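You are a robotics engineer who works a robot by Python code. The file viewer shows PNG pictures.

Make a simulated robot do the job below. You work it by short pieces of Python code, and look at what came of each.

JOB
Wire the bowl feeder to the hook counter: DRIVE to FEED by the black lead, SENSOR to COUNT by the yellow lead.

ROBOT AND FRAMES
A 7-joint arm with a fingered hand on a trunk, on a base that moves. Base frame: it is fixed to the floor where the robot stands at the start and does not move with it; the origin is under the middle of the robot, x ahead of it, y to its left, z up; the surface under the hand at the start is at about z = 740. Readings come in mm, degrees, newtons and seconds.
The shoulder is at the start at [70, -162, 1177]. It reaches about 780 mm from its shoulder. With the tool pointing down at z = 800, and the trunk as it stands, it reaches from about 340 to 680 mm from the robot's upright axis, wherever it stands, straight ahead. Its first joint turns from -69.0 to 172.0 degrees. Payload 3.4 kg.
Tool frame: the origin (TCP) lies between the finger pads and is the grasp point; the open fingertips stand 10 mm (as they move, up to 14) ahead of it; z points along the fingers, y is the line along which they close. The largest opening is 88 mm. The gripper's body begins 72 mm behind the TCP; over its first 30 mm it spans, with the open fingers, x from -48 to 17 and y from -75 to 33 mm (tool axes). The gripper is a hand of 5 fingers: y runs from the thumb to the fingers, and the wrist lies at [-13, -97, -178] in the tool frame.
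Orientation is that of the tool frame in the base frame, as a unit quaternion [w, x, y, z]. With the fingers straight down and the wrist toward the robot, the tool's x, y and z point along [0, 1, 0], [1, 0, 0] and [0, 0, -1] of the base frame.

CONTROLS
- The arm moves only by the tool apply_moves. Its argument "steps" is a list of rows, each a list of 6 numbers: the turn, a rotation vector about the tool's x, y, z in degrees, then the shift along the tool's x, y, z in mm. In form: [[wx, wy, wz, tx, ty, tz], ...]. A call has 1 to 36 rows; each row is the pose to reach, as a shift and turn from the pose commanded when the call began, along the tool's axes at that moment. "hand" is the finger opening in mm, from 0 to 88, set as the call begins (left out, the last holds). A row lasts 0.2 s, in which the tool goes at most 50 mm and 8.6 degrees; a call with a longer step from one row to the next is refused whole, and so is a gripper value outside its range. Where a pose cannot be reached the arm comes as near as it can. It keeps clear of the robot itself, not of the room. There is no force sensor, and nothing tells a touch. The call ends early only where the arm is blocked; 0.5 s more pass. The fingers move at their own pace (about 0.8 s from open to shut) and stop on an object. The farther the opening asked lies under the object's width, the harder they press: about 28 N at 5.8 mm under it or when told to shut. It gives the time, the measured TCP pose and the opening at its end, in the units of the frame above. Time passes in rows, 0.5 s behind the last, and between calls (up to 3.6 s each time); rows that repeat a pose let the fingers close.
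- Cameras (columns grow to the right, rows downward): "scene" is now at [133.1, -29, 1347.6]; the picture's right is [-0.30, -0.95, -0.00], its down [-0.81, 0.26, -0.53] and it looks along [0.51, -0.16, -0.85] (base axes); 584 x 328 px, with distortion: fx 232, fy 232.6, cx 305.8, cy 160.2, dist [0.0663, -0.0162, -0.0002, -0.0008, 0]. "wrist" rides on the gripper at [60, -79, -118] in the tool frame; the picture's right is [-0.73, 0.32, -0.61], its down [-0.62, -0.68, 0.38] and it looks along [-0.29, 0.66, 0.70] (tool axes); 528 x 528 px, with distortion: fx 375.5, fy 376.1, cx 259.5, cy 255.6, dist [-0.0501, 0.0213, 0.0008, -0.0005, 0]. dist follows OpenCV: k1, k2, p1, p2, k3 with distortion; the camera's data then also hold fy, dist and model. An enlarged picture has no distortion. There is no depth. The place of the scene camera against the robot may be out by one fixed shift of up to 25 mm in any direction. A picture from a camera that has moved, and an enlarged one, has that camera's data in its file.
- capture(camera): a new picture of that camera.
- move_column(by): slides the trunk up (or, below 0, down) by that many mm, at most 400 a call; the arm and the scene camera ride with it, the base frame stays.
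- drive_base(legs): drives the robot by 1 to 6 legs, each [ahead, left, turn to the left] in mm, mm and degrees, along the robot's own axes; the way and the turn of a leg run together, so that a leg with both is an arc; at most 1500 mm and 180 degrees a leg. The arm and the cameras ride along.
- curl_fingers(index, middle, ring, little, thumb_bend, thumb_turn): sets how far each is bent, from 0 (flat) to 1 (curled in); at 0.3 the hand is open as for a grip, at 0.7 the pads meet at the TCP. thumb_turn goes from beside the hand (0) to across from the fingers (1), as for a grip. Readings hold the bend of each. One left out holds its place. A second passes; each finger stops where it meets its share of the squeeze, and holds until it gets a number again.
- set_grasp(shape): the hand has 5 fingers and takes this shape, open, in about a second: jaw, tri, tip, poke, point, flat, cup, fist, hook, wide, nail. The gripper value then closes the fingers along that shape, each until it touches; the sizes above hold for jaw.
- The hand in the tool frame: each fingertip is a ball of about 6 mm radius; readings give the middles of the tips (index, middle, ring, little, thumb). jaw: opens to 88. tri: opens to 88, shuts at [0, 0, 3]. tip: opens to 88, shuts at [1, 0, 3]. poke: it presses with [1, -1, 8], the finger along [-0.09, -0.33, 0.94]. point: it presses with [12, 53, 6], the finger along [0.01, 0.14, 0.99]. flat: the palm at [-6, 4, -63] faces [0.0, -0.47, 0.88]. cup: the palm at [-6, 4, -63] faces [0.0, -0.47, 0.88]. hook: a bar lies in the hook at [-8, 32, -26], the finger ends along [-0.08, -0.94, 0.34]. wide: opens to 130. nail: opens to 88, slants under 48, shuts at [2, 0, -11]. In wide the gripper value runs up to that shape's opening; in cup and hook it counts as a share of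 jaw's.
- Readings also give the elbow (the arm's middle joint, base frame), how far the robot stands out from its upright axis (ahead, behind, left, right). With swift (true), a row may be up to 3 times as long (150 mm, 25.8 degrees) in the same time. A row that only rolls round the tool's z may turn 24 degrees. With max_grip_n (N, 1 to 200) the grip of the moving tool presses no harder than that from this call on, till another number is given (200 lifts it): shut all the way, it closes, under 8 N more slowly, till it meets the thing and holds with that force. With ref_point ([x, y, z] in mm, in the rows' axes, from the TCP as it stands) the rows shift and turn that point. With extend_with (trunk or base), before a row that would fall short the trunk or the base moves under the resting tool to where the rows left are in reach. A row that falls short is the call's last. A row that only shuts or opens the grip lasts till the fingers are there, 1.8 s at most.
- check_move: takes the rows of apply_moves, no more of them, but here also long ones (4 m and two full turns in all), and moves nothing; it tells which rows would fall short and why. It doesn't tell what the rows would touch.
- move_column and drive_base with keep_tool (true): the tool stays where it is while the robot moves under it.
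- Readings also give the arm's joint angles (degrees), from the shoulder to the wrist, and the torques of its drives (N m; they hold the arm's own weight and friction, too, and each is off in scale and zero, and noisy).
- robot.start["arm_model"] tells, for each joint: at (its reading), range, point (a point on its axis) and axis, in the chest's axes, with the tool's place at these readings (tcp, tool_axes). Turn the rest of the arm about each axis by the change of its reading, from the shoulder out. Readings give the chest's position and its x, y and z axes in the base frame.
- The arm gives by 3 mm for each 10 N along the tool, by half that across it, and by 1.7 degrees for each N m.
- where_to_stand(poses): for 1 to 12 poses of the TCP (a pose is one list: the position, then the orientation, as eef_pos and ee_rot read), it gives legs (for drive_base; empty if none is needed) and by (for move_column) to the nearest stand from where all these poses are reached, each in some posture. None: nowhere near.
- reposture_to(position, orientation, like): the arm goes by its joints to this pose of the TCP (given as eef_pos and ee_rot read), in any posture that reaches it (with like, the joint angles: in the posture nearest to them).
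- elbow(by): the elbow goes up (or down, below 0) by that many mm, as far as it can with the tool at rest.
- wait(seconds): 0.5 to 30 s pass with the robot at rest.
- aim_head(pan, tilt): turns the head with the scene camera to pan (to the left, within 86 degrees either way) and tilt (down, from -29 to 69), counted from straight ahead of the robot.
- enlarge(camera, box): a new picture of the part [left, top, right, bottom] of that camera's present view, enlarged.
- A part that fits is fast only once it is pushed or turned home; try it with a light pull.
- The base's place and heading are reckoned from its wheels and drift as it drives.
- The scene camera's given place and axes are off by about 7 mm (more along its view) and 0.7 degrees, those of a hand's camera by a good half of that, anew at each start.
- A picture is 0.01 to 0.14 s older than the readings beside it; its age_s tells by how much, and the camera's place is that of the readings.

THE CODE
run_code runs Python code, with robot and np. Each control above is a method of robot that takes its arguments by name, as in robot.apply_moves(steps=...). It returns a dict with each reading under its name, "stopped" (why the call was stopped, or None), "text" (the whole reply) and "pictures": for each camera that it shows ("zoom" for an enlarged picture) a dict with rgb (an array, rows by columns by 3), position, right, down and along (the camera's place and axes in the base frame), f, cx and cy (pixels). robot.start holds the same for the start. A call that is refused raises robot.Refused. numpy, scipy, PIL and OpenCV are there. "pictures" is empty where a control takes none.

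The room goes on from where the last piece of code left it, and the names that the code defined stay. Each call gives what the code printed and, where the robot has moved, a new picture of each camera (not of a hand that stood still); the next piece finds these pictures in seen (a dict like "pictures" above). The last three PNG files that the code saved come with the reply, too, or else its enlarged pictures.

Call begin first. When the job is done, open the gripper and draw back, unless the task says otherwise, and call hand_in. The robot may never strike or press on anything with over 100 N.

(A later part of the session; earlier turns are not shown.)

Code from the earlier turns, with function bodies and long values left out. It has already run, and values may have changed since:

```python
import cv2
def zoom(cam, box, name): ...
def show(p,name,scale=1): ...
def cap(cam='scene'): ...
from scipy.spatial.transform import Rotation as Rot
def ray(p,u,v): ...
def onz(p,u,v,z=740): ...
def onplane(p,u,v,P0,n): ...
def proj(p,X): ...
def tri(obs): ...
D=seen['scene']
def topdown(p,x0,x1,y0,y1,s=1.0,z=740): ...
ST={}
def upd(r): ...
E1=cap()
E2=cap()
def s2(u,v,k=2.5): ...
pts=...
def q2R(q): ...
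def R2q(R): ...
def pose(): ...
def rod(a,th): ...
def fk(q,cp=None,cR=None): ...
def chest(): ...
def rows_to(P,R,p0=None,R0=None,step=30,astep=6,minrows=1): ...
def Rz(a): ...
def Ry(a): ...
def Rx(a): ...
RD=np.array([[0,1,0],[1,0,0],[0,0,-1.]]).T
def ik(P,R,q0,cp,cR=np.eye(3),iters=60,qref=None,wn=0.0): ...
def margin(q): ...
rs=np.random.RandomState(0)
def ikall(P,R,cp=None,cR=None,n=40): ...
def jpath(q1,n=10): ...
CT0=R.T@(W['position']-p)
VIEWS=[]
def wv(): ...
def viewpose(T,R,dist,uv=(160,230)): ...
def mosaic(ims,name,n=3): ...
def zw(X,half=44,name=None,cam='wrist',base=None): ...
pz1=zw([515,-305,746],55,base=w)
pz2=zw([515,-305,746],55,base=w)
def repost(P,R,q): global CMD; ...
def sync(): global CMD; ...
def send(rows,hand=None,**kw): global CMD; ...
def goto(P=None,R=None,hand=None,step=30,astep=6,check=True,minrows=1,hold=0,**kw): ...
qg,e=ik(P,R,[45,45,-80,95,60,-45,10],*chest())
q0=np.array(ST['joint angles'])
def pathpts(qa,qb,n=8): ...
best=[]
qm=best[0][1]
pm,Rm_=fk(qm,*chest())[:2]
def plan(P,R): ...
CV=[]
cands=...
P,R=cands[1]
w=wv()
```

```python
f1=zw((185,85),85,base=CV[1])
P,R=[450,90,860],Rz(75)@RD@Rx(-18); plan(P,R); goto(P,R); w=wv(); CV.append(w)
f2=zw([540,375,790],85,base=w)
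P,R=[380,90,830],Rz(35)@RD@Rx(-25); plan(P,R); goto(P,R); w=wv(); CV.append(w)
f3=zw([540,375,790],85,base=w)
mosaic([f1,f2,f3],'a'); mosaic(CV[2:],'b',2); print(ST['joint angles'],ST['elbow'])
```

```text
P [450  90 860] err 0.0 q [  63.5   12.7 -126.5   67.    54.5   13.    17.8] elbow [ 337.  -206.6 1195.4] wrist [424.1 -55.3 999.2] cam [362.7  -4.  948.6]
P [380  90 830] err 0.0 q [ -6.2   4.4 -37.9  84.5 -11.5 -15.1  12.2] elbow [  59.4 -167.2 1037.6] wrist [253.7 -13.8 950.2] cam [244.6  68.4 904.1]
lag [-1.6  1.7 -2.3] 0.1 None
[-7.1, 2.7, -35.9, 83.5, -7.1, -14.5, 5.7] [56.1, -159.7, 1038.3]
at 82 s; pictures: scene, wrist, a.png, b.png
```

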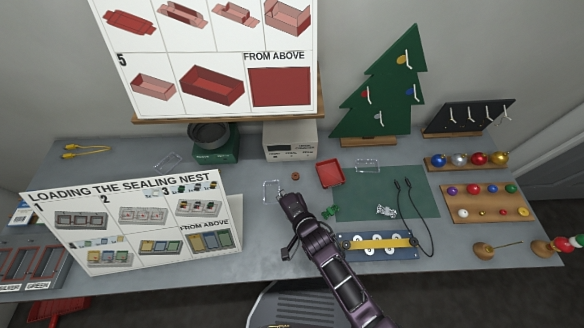

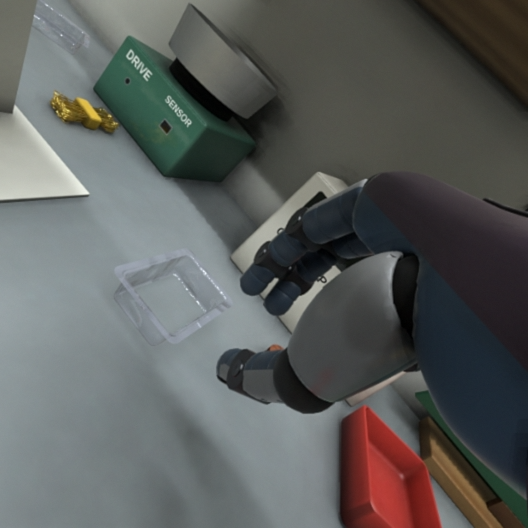

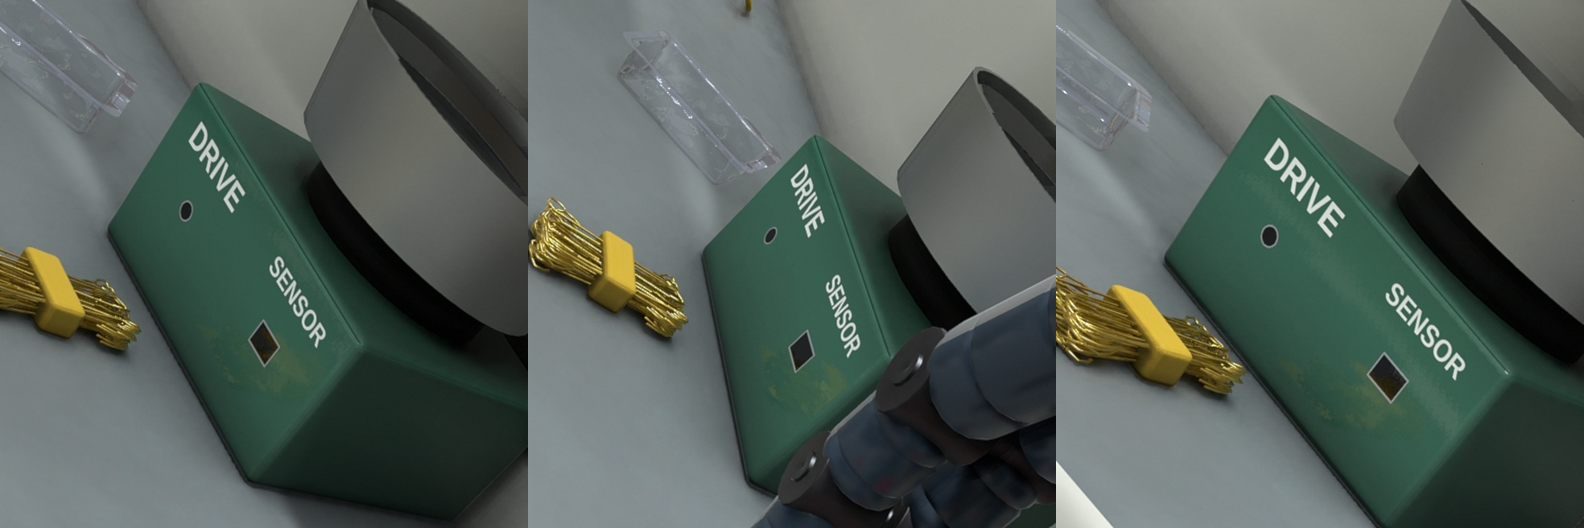

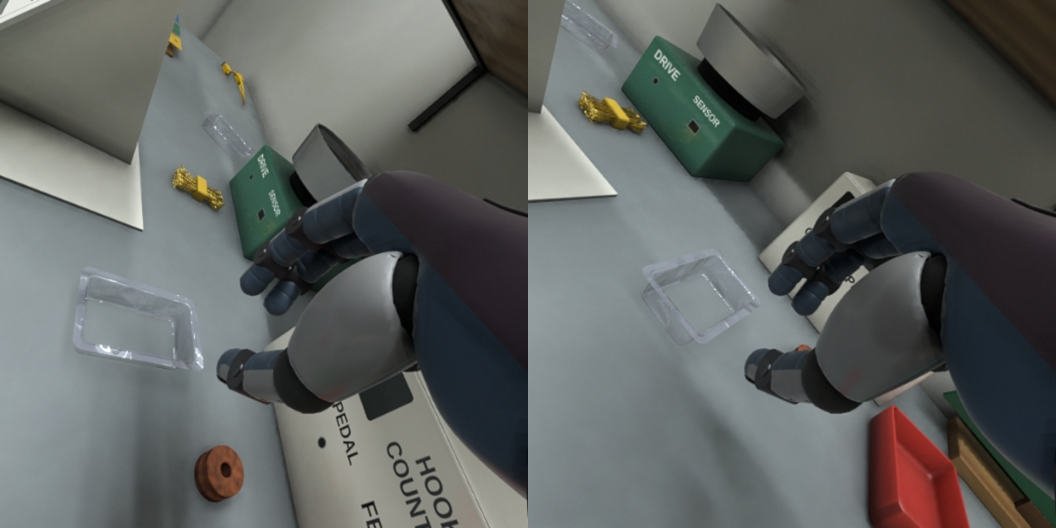

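```python
def t3(name,a,b,c,ims=None):
    ims=ims or (f1,f2,f3)
    obs=[(im,x[0]-528*k,x[1]) for k,(im,x) in enumerate(zip(ims,(a,b,c))) if x is not None]
    X,e=tri(obs); print(name,X,e); return X
t3('DRIVE',(186,211),(770,235),(1269,236))
t3('SENSOR',(263,343),(801,351),(1387,377))
t3('TL',(201,84),(815,136),(1273,96))
t3('BL',(108,232),(702,255),(1165,259))
t3('TR',(360,344),None,(1510,376))
t3('BR',(248,484),(748,480),None)
t3('bowl',(366,0),(977,68),None)
t3('gold',(50,285),(615,263),(1155,330))
for (u,v) in [(108,232),(248,484)]: print(onz(f1,u,v))
print('gusset foot',tri([(CV[2],130,163),(CV[3],540-528,111),(CV[1],41,87)]))
print('foot corner',tri([(CV[2],143,229),(CV[3],617-528,195),(CV[1],89,161)]))
print('foot far corner',onz(CV[2],138,148))
print('spool',tri([(CV[2],226,468),(CV[0],163,238),(CV[1],236,331)]))
print('bracket',tri([(CV[2],412,128),(CV[2],412,128),(CV[0],403,121)]))
```

```text
DRIVE [537.2 401.  782.8] [0.5 1.2 1.6]
SENSOR [547.5 333.  782.3] [0.4 0.9 1.3]
TL [534.6 432.9 815.9] [0.5 1.  1.4]
BL [534.9 433.  744.5] [0.5 0.4 0.8]
TR [554.3 300.5 814.4] [1.2 1.2]
BR [549.1 294.3 749. ] [0.6 0.6]
bowl [545.6 395.4 884.3] [0.5 0.5]
gold [482.3 355.7 756.7] [0.9 1.4 1.9]
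[540.8 442.8 740. ]
[559.5 305.4 740. ]
gusset foot (array([406.8, 329.1, 748.7]), array([1. , 1.4, 0.9]))
foot corner (array([435.7, 252.7, 745.4]), array([1.7, 1.7, 0.1]))
foot far corner [410.8 381.4 740. ]
spool (array([519.2,  77.3, 753.6]), array([1.6, 2. , 0.4]))
bracket (array([360. ,  -4.6, 943. ]), array([3.4, 3.4, 6.8]))
at 82 s; pictures: none, as the robot has not moved
```

```python
KZ=[]
for P,R in [([420,20,830],Rz(22)@RD@Rx(-28)),([440,-50,860],Rz(42)@RD@Rx(-18)),([400,10,860],Rz(-5)@RD@Rx(-18))]:
    plan(P,R); goto(P,R); w=wv(); CV.append(w)
    KZ.append((zw([567,158,780],44,base=w),zw([583,36,780],44,base=w)))
mosaic([k[0] for k in KZ]+[k[1] for k in KZ],'a'); mosaic(CV[-3:],'b',3); print(ST['joint angles'],ST['elbow'])
```

```text
P [420  20 830] err 0.0 q [ -9.5   0.5 -22.7  83.4 -10.6  -9.5   7.9] elbow [  44.8 -153.  1039.1] wrist [268.  -55.  941.5] cam [279.8  28.  897.5]
lag [-1.5  2.1 -1.9] 0.1 None
P [440 -50 860] err 0.0 q [ 14.9  34.8 -54.1  91.2  26.6 -18.9   8.4] elbow [ 154.9 -318.5 1095.1] wrist [ 339.1 -157.8  999.2] cam [315.6 -81.3 948.6]
P [400  10 860] err 0.0 q [-18.4 -19.4 -14.1  94.6 -51.  -30.2  34.7] elbow [   6.4  -52.6 1066.1] wrist [252.4  10.3 999.2] cam [292.3  79.6 948.6]
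lag [-1.1  0.7 -3.1] 0.1 None
[-14.3, -8.7, -25.7, 94.3, -52.5, -40.8, 49.4] [19.5, -102.6, 1048.6]
at 88 s; pictures: scene, wrist, a.png, b.png
```

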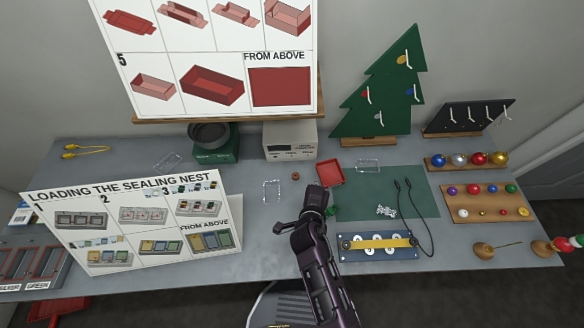

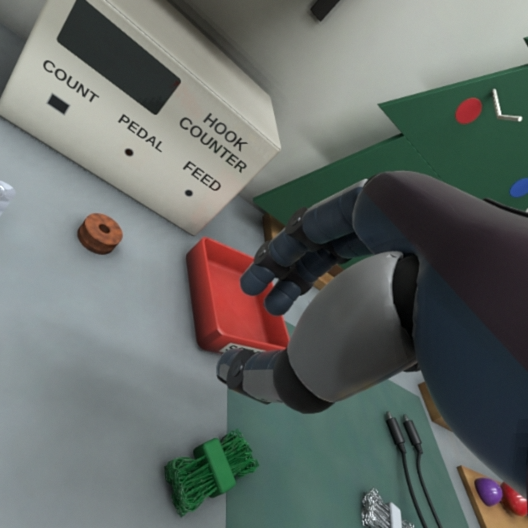

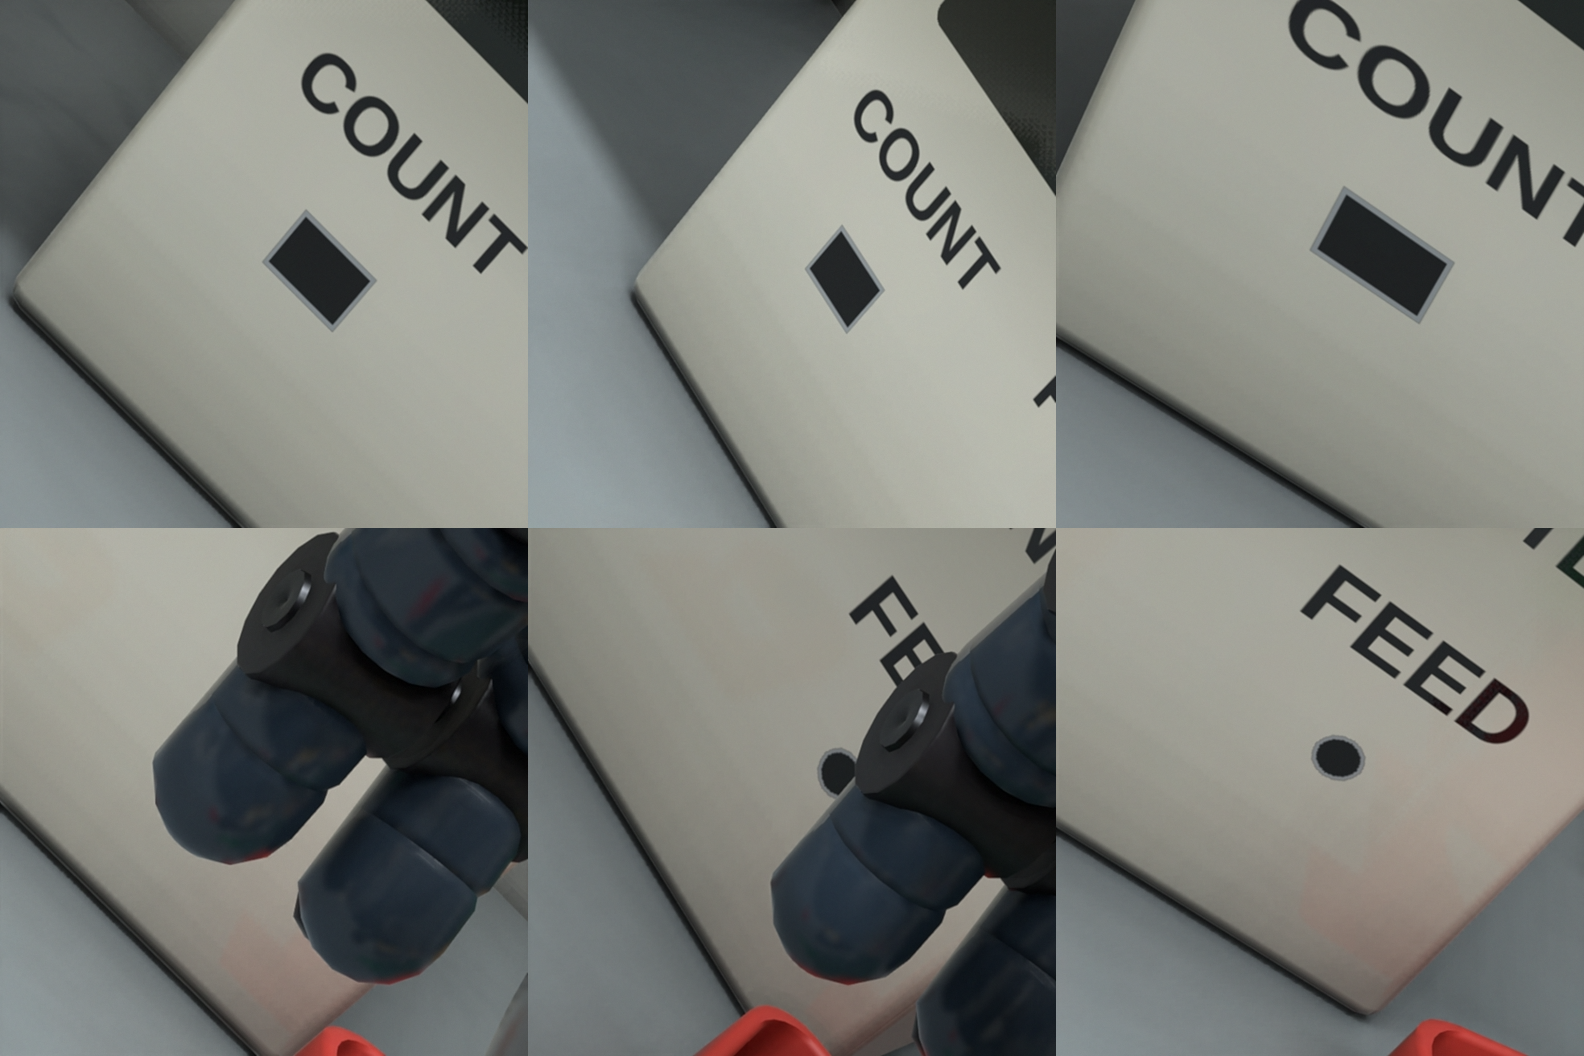

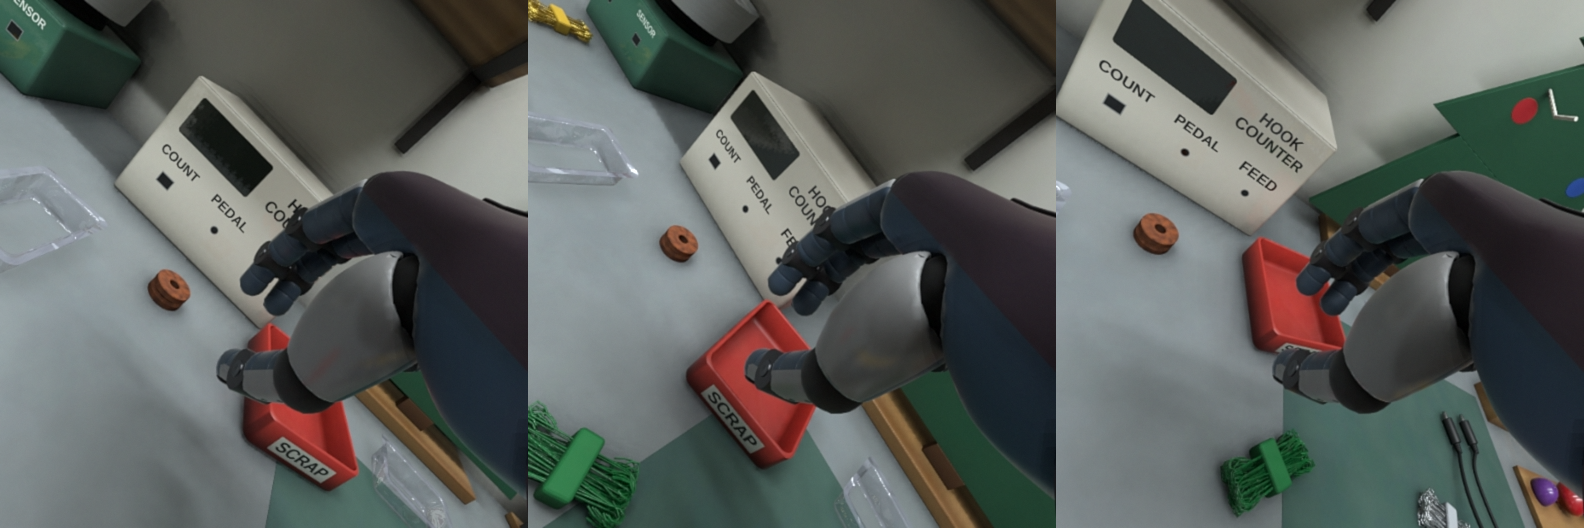

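```python
from scipy.optimize import least_squares
from scipy.sparse import lil_matrix
armz=zw((305,240),60,cam='scene',name='a')
HM=np.zeros((528,528),np.uint8)
cv2.fillPoly(HM,[np.array([(528,190),(380,160),(255,215),(228,290),(205,370),(170,470),(200,490),(340,430),(420,400),(528,510)])],255)
sift=cv2.SIFT_create(contrastThreshold=0.015)
def feats(w):
    g=cv2.cvtColor(w['rgb'],cv2.COLOR_RGB2GRAY)
    kp,de=sift.detectAndCompute(g,255-HM)
    de=np.sqrt(de/de.sum(1,keepdims=True))
    uv=np.array([k.pt for k in kp])-0.25
    K=np.array([[w['f'],0,w['cx']],[0,w['fy'],w['cy']],[0,0,1.]])
    xy=cv2.undistortPoints(uv[:,None],K,np.array(w['dist']))[:,0]
    return uv,xy,de
FE=[feats(w) for w in VIEWS]
def camR(w): return np.c_[w['right'],w['down'],w['along']]
M=[]
for i in range(len(VIEWS)):
    for j in range(i+1,len(VIEWS)):
        a,b=VIEWS[i],VIEWS[j]
        ra=np.c_[FE[i][1],np.ones(len(FE[i][1]))]@camR(a).T; ra/=np.linalg.norm(ra,axis=1)[:,None]
        rb=np.c_[FE[j][1],np.ones(len(FE[j][1]))]@camR(b).T; rb/=np.linalg.norm(rb,axis=1)[:,None]
        t=b['position']-a['position']
        if np.linalg.norm(t)<25: continue
        sim=FE[i][2]@FE[j][2].T; d=np.sqrt(np.maximum(2-2*sim,0))
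        o=np.argsort(d,1); back=d.argmin(0)
        for k in range(len(d)):
            m=o[k,0]
            if back[m]==k and d[k,m]<0.75*d[k,o[k,1]] and d[k,m]<0.4:
                n=np.cross(t,ra[k]); n/=np.linalg.norm(n)
                if abs(n@rb[m])<0.025:
                    X,e=tri([(a,*FE[i][0][k]),(b,*FE[j][0][m])])
                    if 725<X[2]<1100 and 200<X[0]<780: M.append((i,k,j,m))
print(len(VIEWS),len(M))
import collections
print(collections.Counter((m[0],m[2]) for m in M).most_common(60))
```

```text
16 1143
[((9, 13), 76), ((9, 14), 63), ((2, 6), 62), ((9, 15), 50), ((0, 4), 44), ((3, 4), 44), ((1, 6), 42), ((10, 12), 39), ((13, 14), 36), ((13, 15), 36), ((2, 3), 33), ((1, 2), 29), ((9, 11), 28), ((10, 11), 28), ((11, 15), 28), ((1, 5), 26), ((10, 14), 26), ((11, 14), 24), ((14, 15), 24), ((0, 8), 23), ((4, 8), 22), ((4, 7), 19), ((9, 10), 18), ((0, 7), 17), ((3, 6), 17), ((12, 13), 17), ((3, 8), 16), ((4, 6), 16), ((5, 6), 16), ((10, 13), 16), ((0, 3), 13), ((2, 4), 11), ((0, 5), 10), ((0, 1), 9), ((0, 2), 9), ((4, 5), 9), ((0, 6), 8), ((3, 5), 8), ((3, 7), 8), ((11, 13), 7), ((12, 14), 7), ((1, 4), 6), ((2, 7), 6), ((5, 8), 6), ((5, 9), 6), ((1, 3), 5), ((2, 5), 5), ((2, 8), 5), ((2, 13), 5), ((9, 12), 5), ((11, 12), 5), ((1, 7), 4), ((2, 14), 4), ((5, 14), 4), ((1, 8), 3), ((1, 9), 3), ((2, 9), 3), ((2, 10), 3), ((6, 13), 3), ((1, 13), 2)]
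at 88 s; pictures: a.png
```

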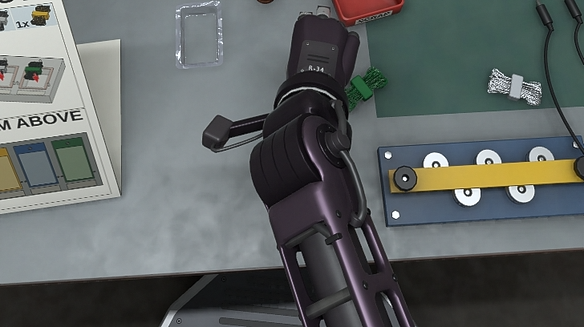

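```python
Ma=np.array(M); XA=np.array([np.r_[FE[i][1][k],1] for i,k,j,m in M]); XB=np.array([np.r_[FE[j][1][m],1] for i,k,j,m in M])
XA/=np.linalg.norm(XA,axis=1)[:,None]; XB/=np.linalg.norm(XB,axis=1)[:,None]
NV=len(VIEWS)
CTn=np.array([60,-79,-118.])
rel=np.array([w['tR'].T@(w['position']-w['tp']) for w in VIEWS]); print('rel mean',rel.mean(0),rel.std(0))
CRn=Rot.from_matrix([w['tR'].T@camR(w) for w in VIEWS]).mean().as_matrix()
print(np.degrees(Rot.from_matrix([CRn.T@w['tR'].T@camR(w) for w in VIEWS]).as_rotvec()).std(0).round(3).tolist(), CRn.round(4).tolist())
def orth(R): return Rot.from_matrix(R).as_matrix()
def solveBA(src):
    if src=='eef': TP=np.array([w['tp'] for w in VIEWS]); TR=np.array([w['tR'] for w in VIEWS])
    else:
        TR=np.array([orth(camR(w))@CRn.T for w in VIEWS]); TP=np.array([w['position']-R@CTn for w,R in zip(VIEWS,TR)])
    def cams(x):
        Rc=CRn@Rot.from_rotvec(np.radians(x[:3])).as_matrix(); tc=CTn+x[3:6]
        d=x[6:].reshape(NV,6)
        Rt=Rot.from_rotvec(np.radians(d[:,:3])).as_matrix()@TR
        return TP+d[:,3:]+Rt@tc, Rt@Rc
    def res(x):
        C,Rw=cams(x)
        ra=np.einsum('nij,nj->ni',Rw[Ma[:,0]],XA); rb=np.einsum('nij,nj->ni',Rw[Ma[:,2]],XB)
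        t=C[Ma[:,2]]-C[Ma[:,0]]
        num=np.einsum('ni,ni->n',t,np.cross(ra,rb))
        den=np.sqrt(np.sum(np.cross(t,ra)**2,1)+np.sum(np.cross(t,rb)**2,1))
        r=num/den*375/0.3
        r=np.sign(r)*np.sqrt(2*np.log1p(r*r/2))
        d=x[6:].reshape(NV,6)
        return np.r_[r,(d[:,:3]/0.1).ravel(),(d[:,3:]/0.7).ravel(),x[:3]/0.5,x[3:6]/5]
    s=least_squares(res,np.zeros(6+6*NV))
    d=s.x[6:].reshape(NV,6); cov=np.linalg.inv(s.jac.T@s.jac)
    print(src,'cost',s.cost,'x',s.x[:6].round(2).tolist(),'sd',np.sqrt(np.diag(cov))[:6].round(2).tolist(),'pose rms',np.sqrt((d**2).mean(0)).round(2).tolist(), np.median(np.abs(s.fun[:len(M)])))
    return s.x,cams
xe,ce=solveBA('eef'); xc,cc=solveBA('cam')
```

```text
rel mean [  59.9  -79.5 -117.7] [0.8 0.7 0.8]
[0.1, 0.091, 0.078] [[-0.7259, -0.6236, -0.29], [0.3227, -0.6812, 0.6571], [-0.6074, 0.3834, 0.6957]]
eef cost 1038.4247191791678 x [-0.17, -0.14, -0.05, 0.79, -1.35, -0.47] sd [0.08, 0.07, 0.07, 0.5, 0.51, 0.85] pose rms [0.06, 0.06, 0.04, 0.41, 0.56, 0.49] 0.7064830877064893
cam cost 1037.6496142829576 x [-0.13, -0.06, -0.08, 0.74, -1.94, -1.15] sd [0.08, 0.07, 0.07, 0.51, 0.52, 0.85] pose rms [0.06, 0.04, 0.05, 0.51, 0.46, 0.46] 0.7063832772463673
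at 88 s; pictures: none, as the robot has not moved
```

```python
xm=(xe[:6]+xc[:6])/2
CR=CRn@Rot.from_rotvec(np.radians(xm[:3])).as_matrix(); CT=CTn+xm[3:]
def toolavg(w):
    R2=orth(camR(w))@CRn.T; R=Rot.from_matrix([R2,w['tR']]).mean().as_matrix()
    return (w['tp']+w['position']-R@CTn)/2,R
def withpose(w,p,R):
    o=dict(w); Rc=R@CR; o['position']=p+R@CT; o['right'],o['down'],o['along']=Rc.T; return o
def fix(w): return withpose(w,*toolavg(w))
def intool(w): return withpose(w,np.zeros(3),np.eye(3))
F3=[fix(x) for x in (f1,f2,f3)]
DRIVE=t3('DRIVE',(186,211),(770,235),(1269,236),F3)
SENSOR=t3('SENSOR',(263,343),(801,351),(1387,377),F3)
t3('TL',(201,84),(815,136),(1273,96),F3); t3('BL',(108,234),(702,257),(1165,261),F3); t3('TR',(360,344),None,(1510,376),F3)
K3=[fix(k[0]) for k in KZ]
c=[t3('c',*x,K3) for x in [((306,209),(843,225),(1345,186)),((377,281),(885,290),(1455,263)),((333,332),(847,333),(1420,323)),((262,262),(804,269),(1310,249))]]
COUNT=np.mean(c,0); print('COUNT',COUNT,np.linalg.norm(c[0]-c[1]),np.linalg.norm(c[1]-c[2]))
t3('cntBL',(12,303),(632,300),None,K3)
FEED,e=tri([(fix(KZ[1][1]),839-528,773-528),(fix(KZ[2][1]),1338-1056,758-528),(fix(CV[0]),251,239)]); print('FEED',FEED,e)
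print('cntTL',tri([(fix(CV[4]),199,76),(fix(CV[5]),753-528,71),(fix(CV[0]),198,48)]))
PZ=[fix(pz1),fix(pz2)]
tip1=t3('tip1',(412,90),(758,41),None,PZ); rear1=t3('rear1',(131,222),(683,343),None,PZ); rear2=t3('rear2',(269,487),(969,407),None,PZ)
print('mat corner',tri([(fix(VIEWS[3]),1082-1056,444),(fix(VIEWS[4]),178,962-528),(fix(VIEWS[8]),248,494),(fix(VIEWS[0]),127,436)]))
print('foot corner',tri([(fix(CV[2]),143,229),(fix(CV[3]),617-528,195),(fix(CV[1]),89,161)]))
print('gusset foot',tri([(fix(CV[2]),130,163),(fix(CV[3]),540-528,111),(fix(CV[1]),41,87)]))
```

```text
DRIVE [538.  404.  780.7] [0.8 0.9 0.6]
SENSOR [548.5 335.4 780.3] [0.6 0.6 0.3]
TL [535.1 435.8 814.1] [0.6 0.7 0.4]
BL [536.4 436.7 740.8] [0.7 0.2 0.6]
TR [555.9 303.1 812.7] [0.3 0.3]
c [573.1 163.3 785.7] [0.4 0.2 0.6]
c [575.  149.  785.8] [0.4 0.2 0.6]
c [575.  149.  775.3] [0.4 0.2 0.6]
c [572.9 163.3 775.1] [0.4 0.1 0.5]
COUNT [574.  156.2 780.5] 14.413680826137663 10.493640285037324
cntBL [572.4 188.8 740.3] [0.6 0.6]
FEED [591.9  37.2 779.9] [0.5 0.3 0.3]
cntTL (array([572.9, 191. , 863.9]), array([0.2, 0.6, 0.6]))
tip1 [ 542.3 -282.4  736.1] [0.4 0.4]
rear1 [ 497.3 -298.4  740.1] [0.2 0.2]
rear2 [ 511.1 -338.   740.8] [0.2 0.2]
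mat corner (array([ 412.1, -419.4,  732.2]), array([ 5.8,  7.3,  7.3, 20.4]))
foot corner (array([435.7, 254.4, 742.9]), array([1.4, 0.7, 0.8]))
gusset foot (array([406.3, 331.4, 746.2]), array([0.7, 0.7, 1.1]))
at 88 s; pictures: none, as the robot has not moved
```

```python
GV=[]
goto([420,-50,920],Rz(40)@RD@Rx(-20))
cands=[([430,20,1000],Rz(70)@RD@Rx(-45)),([430,40,1120],Rz(70)@RD@Rx(-35)),([380,60,1090],Rz(35)@RD@Rx(-40))]
for P,R in cands: plan(P,R)
for P,R in cands:
    goto(P,R); GV.append(wv()); print(ST['joint angles'],ST['elbow'])
mosaic(GV,'a')
```

```text
P [ 430   20 1000] err 0.0 q [ 48.6  44.4 -93.3  97.2  30.8  19.6  20.6] elbow [ 250.2 -357.1 1187.9] wrist [ 375.4 -166.9 1057.2] cam [ 325.3  -92.2 1027.4]
P [ 430   40 1120] err 0.0 q [ 58.7  47.8 -81.  119.3  63.4 -15.5   1.6] elbow [ 268.2 -371.3 1233.6] wrist [ 379.8 -134.7 1210.1] cam [ 327.7  -65.7 1171.5]
P [ 380   60 1090] err 0.0 q [  2.2  22.  -47.1 136.9 -12.2 -49.1  27.5] elbow [ 101.3 -257.9 1055. ] wrist [ 232.8  -58.4 1164. ] cam [ 232.3   29.8 1129.6]
[46.9, 44.4, -90.8, 97.3, 25.5, 18.5, 25.0] [245.3, -356.5, 1185.0]
[71.0, 47.8, -96.3, 119.9, 34.3, -9.0, 35.0] [284.2, -369.7, 1273.8]
[15.8, 30.7, -63.0, 136.7, -22.7, -54.1, 49.0] [158.2, -297.4, 1081.0]
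at 96 s; pictures: scene, wrist, a.png
```

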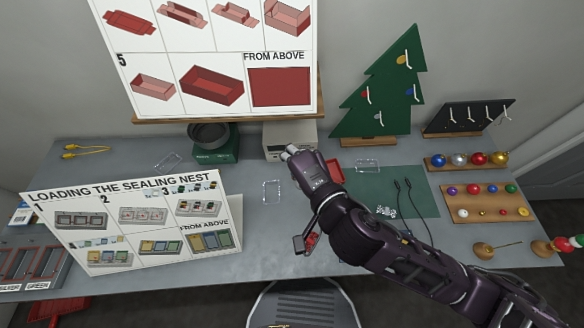

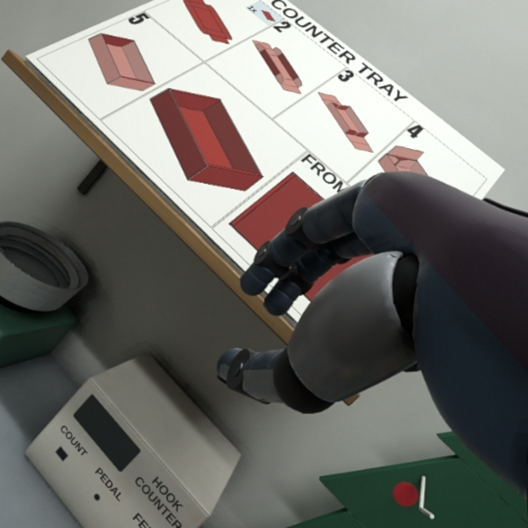

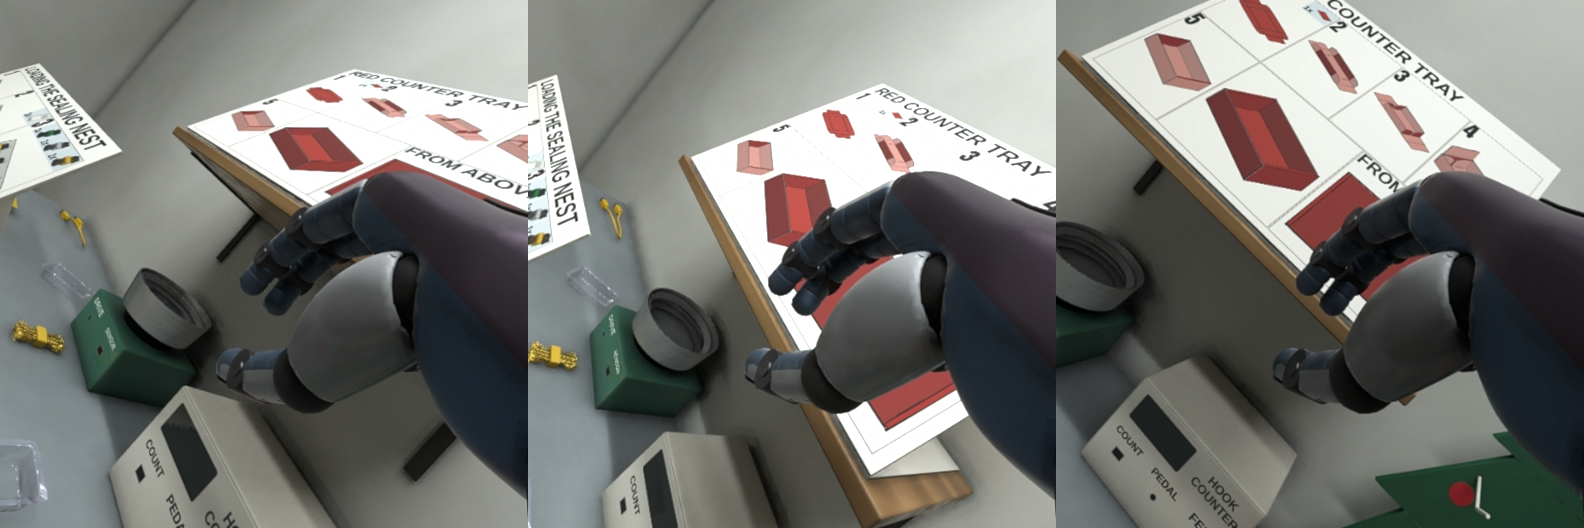

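```python
G3=[fix(g) for g in GV]
pTR=t3('posterTR',(122,152),(591,233),None,G3); pTL=t3('posterTL',(40,63),(556,75),None,G3)
shLb=t3('shelfL bot',(172,133),(679,161),(1057,59),G3); shLt=t3('shelfL top',(179,126),(686,155),(1065,50),G3)
t3('shelfR',None,(868,513),(1406,406),G3)
t3('bigBL',(188,127),(693,157),(1082,55),G3); t3('bigTL',(355,70),(883,83),None,G3)
t3('cntTL',(186,386),(666,433),(1147,380),G3); t3('cntTLback',None,(747,437),(1199,355),G3)
t3('bracketL',(220,260),None,(1138,192),G3)
t3('yelU',(82,245),(619,237),None,G3)
t3('bowlfar',(141,269),(655,288),None,G3)
# head camera offset from known points
known=[(DRIVE,[(D,None)]),]
obs=[(E1,COUNT,s2(861,440)),(E1,FEED,s2(960,471)),(E1,SENSOR,s2(727,398)),(E2,COUNT,s2(841,431)),(E2,FEED,s2(918,459)),(E2,SENSOR,s2(731,394)),(E1,pTR,s2(709,386)),(E2,pTR,s2(722,418)),(E1,shLt,s2(561,200)),(E2,shLt,s2(608,266)),(E1,[435.7,254.4,743],s2(736,507)),(E2,[435.7,254.4,743],s2(740,484))]
for im,X,uv in obs: print(proj(im,X)[0]-uv, end=' ')
def sfix(w,x=None):
    x=SX if x is None else x
    o=dict(w); Rc=orth(camR(w))@Rot.from_rotvec(np.radians(x[:3])).as_matrix(); o['position']=w['position']+x[3:]; o['right'],o['down'],o['along']=Rc.T; return o
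s=least_squares(lambda x: np.r_[np.concatenate([(proj(sfix(im,x),X)[0]-uv)/0.5 for im,X,uv in obs]),x[:3]/0.7,x[3:]/12],np.zeros(6)); SX=s.x; print(SX,s.fun[:-6]*.5)
for n,(a,b) in pts.items():
    if n.startswith(('poster','shelf','tab','yel')):
        X,e=tri([(sfix(E1),*s2(*a)),(sfix(E2),*s2(*b))]); print(n,X,e,onz(sfix(E1),*s2(*a)))
```

```text
posterTR [ 396.2  246.3 1005.1] [0.5 0.5]
posterTL [ 300.6  637.7 1007.8] [1.1 1.1]
shelfL bot [ 472.5  448.4 1057.3] [0.7 0.7 0.2]
shelfL top [ 473.3  447.  1070.2] [1.  0.4 0.9]
shelfR [ 529.2   -3.6 1064. ] [3.5 3.5]
bigBL [ 478.6  431.7 1077.1] [1.1 1.  0.5]
bigTL [ 622.8  445.4 1334.2] [1.9 1.9]
cntTL [568.1 184.  867.4] [1.6 1.2 0.4]
cntTLback [711.7 215.9 851.7] [2.6 2.6]
bracketL [675.7 455.3 953.6] [0.4 0.4]
yelU [572.7 781.8 746.6] [0.1 0.1]
bowlfar [564.3 432.8 873.3] [0.3 0.3]
[ 1.6 -3. ] [ 1.5 -3.4] [ 2.1 -2.4] [ 1.6 -2. ] [ 1.4 -3. ] [ 2.9 -1.6] [ 1.8 -4.3] [ 2.1 -2.4] [ 3.6 -3.2] [ 2.3 -1.6] [ 1.9 -3.6] [ 2.4 -2.4] [-0.3  0.5 -0.1 11.2  6.8  2.4] [-0.1 -0.1 -0.1 -0.3 -0.  -0.  -0.2  0.3 -0.5 -0.6  0.9  0.4 -0.4  0.1  0.   0.9  0.5 -0.8 -0.2  0.8 -0.2 -0.5  0.3 -0. ]
posterTL [ 300.2  651.  1006.8] [0.3 0.3] [ 414.9 1099.4  740. ]
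posterTR [403.5 251.3 995.2] [0.3 0.3] [582.2 388.8 740. ]
posterBL [153.1 614.8 750.6] [0.5 0.5] [153.8 624.6 740. ]
posterBR [259.3 226.4 687. ] [0.4 0.4] [250.1 213.  740. ]
posterBack [439.8 257.7 730.9] [0.9 0.9] [436.1 254.  740. ]
shelfLtop [ 480.6  456.1 1061.9] [1.5 1.5] [835.7 889.5 740. ]
shelfRtop [ 555.    -7.3 1057.9] [0.7 0.7] [980.8 -71.5 740. ]
shelfRbot [ 545.   -8. 1055.] [0.2 0.2] [952.9 -70.8 740. ]
tabL [ 61.8 927.2 735.2] [0.5 0.5] [ 62.  920.4 740. ]
tabBL [ 596.8 1007.2  735.1] [1.6 1.6] [594.7 999.2 740. ]
yel1 [568.5 926.2 741.8] [0.7 0.7] [570.4 928.4 740. ]
yel2 [538.1 928.5 728.1] [1.6 1.6] [532.3 911.5 740. ]
yelU [575.4 784.1 743.2] [0.5 0.5] [578.1 787.6 740. ]
at 96 s; pictures: none, as the robot has not moved
```

```python
AU=8.6; U=Rz(AU)[:,0]; V=Rz(AU)[:,1]; Z=np.array([0,0,1.])
O=np.array([DRIVE[0],DRIVE[1],0.])
def L(u,v,z): return O+u*U+v*V+z*Z
def loc(X): X=np.array(X)-O; return np.array([X@U,X@V,X[...,2]]).T
for n,X in dict(DRIVE=DRIVE,SENSOR=SENSOR,COUNT=COUNT,FEED=FEED,edge1=[62,925,740],edge2=onz(sfix(D),500,272),edge3=onz(sfix(D),90,270),tray=[450,155,740],gold=[483,358,755],spool=[519,77,750]).items(): print(n,loc(X))
def obb(c,R,h): return ('b',np.array(c,float),np.array(R,float),np.array(h,float))
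def lbox(u0,u1,v0,v1,z0,z1): return obb(L((u0+u1)/2,(v0+v1)/2,(z0+z1)/2),Rz(AU),[(u1-u0)/2,(v1-v0)/2,(z1-z0)/2])
def plate(a,b,c,th=2):
    a,b,c=map(lambda x:np.array(x,float),(a,b,c)); e1=b-a; l1=np.linalg.norm(e1); e1/=l1; e2=c-a; e2-=e1*(e2@e1); l2=np.linalg.norm(e2); e2/=l2
    return obb(a+e1*l1/2+e2*l2/2,np.c_[e1,e2,np.cross(e1,e2)],[l1/2,l2/2,th])
def tripts(a,b,c,n=26):
    return ('p',np.array([a+(b-a)*i/n+(c-a)*j/n for i in range(n+1) for j in range(n+1-i)]))
pe=np.array([-0.236,0.972,0]); pn=np.array([0.972,0.236,0])
gf=np.array([406.3,331.4,745.])
ENV=dict(table=lbox(-392,165,-1090,610,700,740),wall=lbox(165,300,-2000,2000,0,2500),
 feeder=lbox(0,125,-102,34,740,814),bowl=('c',L(62,-34,0),64,822,885),counter=lbox(0,140,-400,-207,740,865),
 shelf=lbox(-58,165,-408,56,1055,1071),big=plate(L(-52,-392,1072),L(-52,42,1072),L(92,-392,1335)),
 brL=lbox(140,165,20,40,950,1055),brR=lbox(140,165,-392,-372,950,1055),
 poster=plate([398,247,1005],[300,648,1005],[247,211,740]),gusset=tripts(gf,gf-pn*175,np.array([gf[0]-25,gf[1]-6,1000.])),
 tree=lbox(20,165,-790,-410,740,1220),scrap=lbox(-110,0,-500,-400,740,766),gold=lbox(-100,-25,-62,-5,740,758),tray=lbox(-165,-60,-265,-195,740,762),spool=lbox(-85,-50,-338,-303,740,755),
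 strt=lbox(-345,-230,-700,-430,740,795))
def sdf(ob,X):
    if ob[0]=='b':
        d=np.abs((X-ob[1])@ob[2])-ob[3]; return np.linalg.norm(np.maximum(d,0),axis=1)+np.minimum(d.max(1),0)
    if ob[0]=='c':
        d=np.c_[np.linalg.norm((X-ob[1])[:,:2],axis=1)-ob[2],np.abs(X[:,2]-(ob[3]+ob[4])/2)-(ob[4]-ob[3])/2]; return np.linalg.norm(np.maximum(d,0),axis=1)+np.minimum(d.max(1),0)
    if ob[0]=='p':
        return np.sqrt(np.maximum((X**2).sum(1)[:,None]+(ob[1]**2).sum(1)[None]-2*X@ob[1].T,0).min(1))-2
def seg(a,b,r,n,name): return [(name,np.array(a)+(np.array(b)-np.array(a))*s,r) for s in np.linspace(0,1,n)]
HAND=seg((7.3,12,3.5),(8,30,-30),7,5,'index')+seg((8,30,-30),(10,22,-66),9,4,'index')+seg((-7,12,3.5),(-7,30,-30),7,5,'mid')+seg((-7,30,-30),(-7,22,-66),9,4,'mid')\
 +seg((0,-12,3),(0,-30,-16),7.5,4,'thumb')+seg((0,-30,-16),(3,-36,-40),10,3,'thumb')+seg((3,-30,-45),(3,-25,-75),16,3,'thumb')\
 +seg((-22,-6,-45),(-23,8,-22),8,3,'ring')+seg((-23,8,-22),(-24,22,-64),8,4,'ring')+seg((-31,-7,-52),(-36,6,-30),8,3,'little')+seg((-36,6,-30),(-39,18,-68),8,4,'little')\
 +seg((-33,12,-76),(-30,-30,-105),15,4,'palm')+seg((2,14,-76),(2,-35,-105),16,4,'palm')+seg((-13,-35,-98),(-13,-64,-134),34,3,'flange')+[('wrist',np.array([-13,-97,-178.]),45)]\
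 +[('cam',np.array([63,-86,-125.]),22)]+seg((15,-65,-130),(55,-85,-128),10,3,'stalk')
HN=[h[0] for h in HAND]; HP=np.array([h[1] for h in HAND],float); HR=np.array([h[2] for h in HAND],float)
def clear(X,r,names,skip=(),top=3):
    out=[]
    for k,ob in ENV.items():
        if k in skip: continue
        d=sdf(ob,X)-r; i=d.argmin(); out.append((round(float(d[i]),1),k,names[i]))
    out.sort(); return out[:top]
def handclear(P,R,skip=(),top=3,nofingers=False):
    m=np.array([not(nofingers and n in('index','mid','thumb') and p[2]>-10) for n,p in zip(HN,HP)])
    return clear((P+HP@R.T)[m],HR[m],[n for n,k in zip(HN,m) if k],skip,top)
def armpts(Pj):
    s=np.linspace(0,1,14)[:,None]
    return np.vstack([Pj[5]+(Pj[3]-Pj[5])*s,Pj[3]+(Pj[1]-Pj[3])*s]),np.r_[np.linspace(45,50,14),np.full(14,62)],['fore']*14+['upper']*14
def cfgR(side,t,r,yaw=AU):
    # plug axis along base u; side +1: index toward the socket; r>0: hand leans to the right
    B=np.c_[[1,0,0],[0,-1,0],[0,0,-1.]] if side>0 else np.c_[[-1,0,0],[0,1,0],[0,0,-1.]]
    return Rz(yaw)@Rx(r)@Ry(-t)@B
for nm,Sx in dict(DRIVE=DRIVE,SENSOR=SENSOR,COUNT=COUNT,FEED=FEED).items():
    print(nm)
    for side,t,r in [(1,0,0),(1,10,0),(1,20,0),(1,30,0),(1,10,55),(1,20,55),(1,30,60),(-1,30,0),(-1,45,0),(-1,40,20)]:
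        if nm in('SENSOR','COUNT') and r: continue
        R=cfgR(side,t,r); print('  ',side,t,r,'in',handclear(Sx-17*U,R,nofingers=True),'| out',handclear(Sx-42*U,R,top=2,nofingers=True))
```

```text
DRIVE [  0.    0.  780.7]
SENSOR [  0.2 -69.4 780.3]
COUNT [  -1.4 -250.4  780.5]
FEED [  -1.5 -370.7  779.9]
edge1 [-392.7  586.4  740. ]
edge2 [-384.5 -771.1  740. ]
edge3 [-401.6  163.9  740. ]
tray [-124.2 -233.   740. ]
gold [-61.2 -37.2 755. ]
spool [ -67.6 -320.4  750. ]
DRIVE
   1 0 0 in [(-3.0, 'bowl', 'index'), (-0.0, 'feeder', 'index'), (28.9, 'gold', 'mid')] | out [(21.8, 'bowl', 'index'), (24.7, 'feeder', 'thumb')]
   1 10 0 in [(4.8, 'feeder', 'index'), (5.0, 'bowl', 'index'), (27.5, 'gold', 'mid')] | out [(27.5, 'gold', 'mid'), (29.8, 'bowl', 'index')]
   1 20 0 in [(7.3, 'feeder', 'index'), (11.7, 'bowl', 'index'), (25.7, 'gold', 'mid')] | out [(25.7, 'gold', 'mid'), (32.3, 'feeder', 'index')]
   1 30 0 in [(10.0, 'feeder', 'index'), (16.8, 'bowl', 'index'), (22.2, 'gold', 'ring')] | out [(22.2, 'gold', 'ring'), (26.5, 'poster', 'wrist')]
   1 10 55 in [(4.8, 'feeder', 'index'), (5.1, 'bowl', 'thumb'), (5.2, 'gold', 'mid')] | out [(5.2, 'gold', 'mid'), (21.3, 'bowl', 'cam')]
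   1 20 55 in [(3.9, 'gold', 'mid'), (7.3, 'feeder', 'index'), (12.9, 'bowl', 'thumb')] | out [(3.9, 'gold', 'mid'), (5.5, 'gusset', 'wrist')]
   1 30 60 in [(-1.1, 'gold', 'mid'), (3.2, 'gusset', 'wrist'), (10.0, 'feeder', 'index')] | out [(-15.3, 'gusset', 'wrist'), (-1.1, 'gold', 'mid')]
   -1 30 0 in [(0.1, 'feeder', 'ring'), (2.5, 'bowl', 'little'), (13.8, 'gusset', 'cam')] | out [(8.7, 'gusset', 'cam'), (19.9, 'feeder', 'little')]
   -1 45 0 in [(2.9, 'gusset', 'wrist'), (8.3, 'feeder', 'ring'), (12.8, 'bowl', 'little')] | out [(-6.6, 'gusset', 'flange'), (3.7, 'poster', 'wrist')]
   -1 40 20 in [(2.6, 'bowl', 'little'), (5.5, 'feeder', 'ring'), (13.9, 'gold', 'thumb')] | out [(13.9, 'gold', 'thumb'), (16.6, 'gusset', 'flange')]
SENSOR
   1 0 0 in [(-6.2, 'bowl', 'flange'), (-0.2, 'feeder', 'index'), (29.1, 'gold', 'thumb')] | out [(-1.7, 'bowl', 'cam'), (24.4, 'feeder', 'thumb')]
   1 10 0 in [(3.9, 'bowl', 'thumb'), (4.6, 'feeder', 'index'), (28.4, 'gold', 'thumb')] | out [(12.0, 'bowl', 'cam'), (28.0, 'gold', 'thumb')]
   1 20 0 in [(7.2, 'feeder', 'index'), (11.6, 'bowl', 'thumb'), (27.4, 'gold', 'thumb')] | out [(27.3, 'gold', 'thumb'), (28.4, 'bowl', 'cam')]
   1 30 0 in [(9.8, 'feeder', 'index'), (18.9, 'bowl', 'thumb'), (25.1, 'gold', 'little')] | out [(17.5, 'gusset', 'flange'), (21.5, 'poster', 'wrist')]
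   -1 30 0 in [(-2.8, 'bowl', 'little'), (-0.1, 'feeder', 'ring'), (22.9, 'gold', 'index')] | out [(19.6, 'feeder', 'little'), (20.4, 'bowl', 'little')]
   -1 45 0 in [(8.1, 'feeder', 'ring'), (8.2, 'bowl', 'little'), (19.2, 'gold', 'index')] | out [(9.4, 'poster', 'wrist'), (19.2, 'gold', 'index')]
COUNT
   1 0 0 in [(-0.6, 'counter', 'thumb'), (36.6, 'tray', 'ring'), (46.5, 'table', 'thumb')] | out [(24.0, 'counter', 'flange'), (26.8, 'tray', 'mid')]
   1 10 0 in [(6.2, 'counter', 'index'), (31.2, 'tray', 'ring'), (45.3, 'table', 'mid')] | out [(24.9, 'tray', 'mid'), (31.2, 'counter', 'index')]
   1 20 0 in [(8.8, 'counter', 'index'), (25.7, 'tray', 'ring'), (43.6, 'table', 'mid')] | out [(22.8, 'tray', 'mid'), (25.6, 'poster', 'wrist')]
   1 30 0 in [(11.4, 'counter', 'index'), (18.5, 'tray', 'little'), (31.0, 'poster', 'wrist')] | out [(10.0, 'poster', 'wrist'), (18.0, 'tray', 'ring')]
   -1 30 0 in [(-5.8, 'counter', 'little'), (31.6, 'tray', 'index'), (41.1, 'spool', 'thumb')] | out [(19.2, 'counter', 'little'), (19.4, 'tray', 'index')]
   -1 45 0 in [(6.2, 'counter', 'little'), (28.0, 'tray', 'index'), (37.5, 'table', 'index')] | out [(15.5, 'tray', 'index'), (31.2, 'counter', 'little')]
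FEED
   1 0 0 in [(-0.5, 'counter', 'thumb'), (21.4, 'scrap', 'index'), (22.8, 'tree', 'index')] | out [(17.9, 'counter', 'cam'), (21.4, 'scrap', 'index')]
   1 10 0 in [(6.2, 'counter', 'index'), (20.0, 'scrap', 'mid'), (28.0, 'tree', 'index')] | out [(20.0, 'scrap', 'mid'), (27.0, 'counter', 'cam')]
   1 20 0 in [(8.8, 'counter', 'index'), (18.3, 'scrap', 'mid'), (33.2, 'tree', 'index')] | out [(18.3, 'scrap', 'mid'), (30.0, 'spool', 'thumb')]
   1 30 0 in [(11.5, 'counter', 'index'), (16.4, 'scrap', 'mid'), (35.4, 'spool', 'thumb')] | out [(16.4, 'scrap', 'mid'), (28.8, 'spool', 'thumb')]
   1 10 55 in [(-23.9, 'tree', 'cam'), (-3.4, 'scrap', 'mid'), (6.2, 'counter', 'index')] | out [(-3.4, 'scrap', 'mid'), (1.1, 'tree', 'cam')]
   1 20 55 in [(-4.9, 'scrap', 'mid'), (0.0, 'tree', 'cam'), (8.8, 'counter', 'index')] | out [(-4.9, 'scrap', 'mid'), (21.1, 'table', 'mid')]
   1 30 60 in [(-9.8, 'scrap', 'mid'), (11.5, 'counter', 'index'), (16.2, 'table', 'mid')] | out [(-9.8, 'scrap', 'mid'), (16.2, 'table', 'mid')]
   -1 30 0 in [(-5.7, 'counter', 'little'), (17.7, 'scrap', 'thumb'), (32.1, 'spool', 'index')] | out [(17.7, 'scrap', 'thumb'), (19.3, 'counter', 'little')]
   -1 45 0 in [(6.2, 'counter', 'little'), (15.2, 'scrap', 'thumb'), (28.4, 'spool', 'index')] | out [(15.2, 'scrap', 'thumb'), (24.1, 'spool', 'index')]
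   -1 40 20 in [(2.2, 'counter', 'little'), (5.1, 'scrap', 'thumb'), (31.1, 'table', 'thumb')] | out [(5.1, 'scrap', 'thumb'), (27.2, 'counter', 'little')]
at 96 s; pictures: none, as the robot has not moved
```

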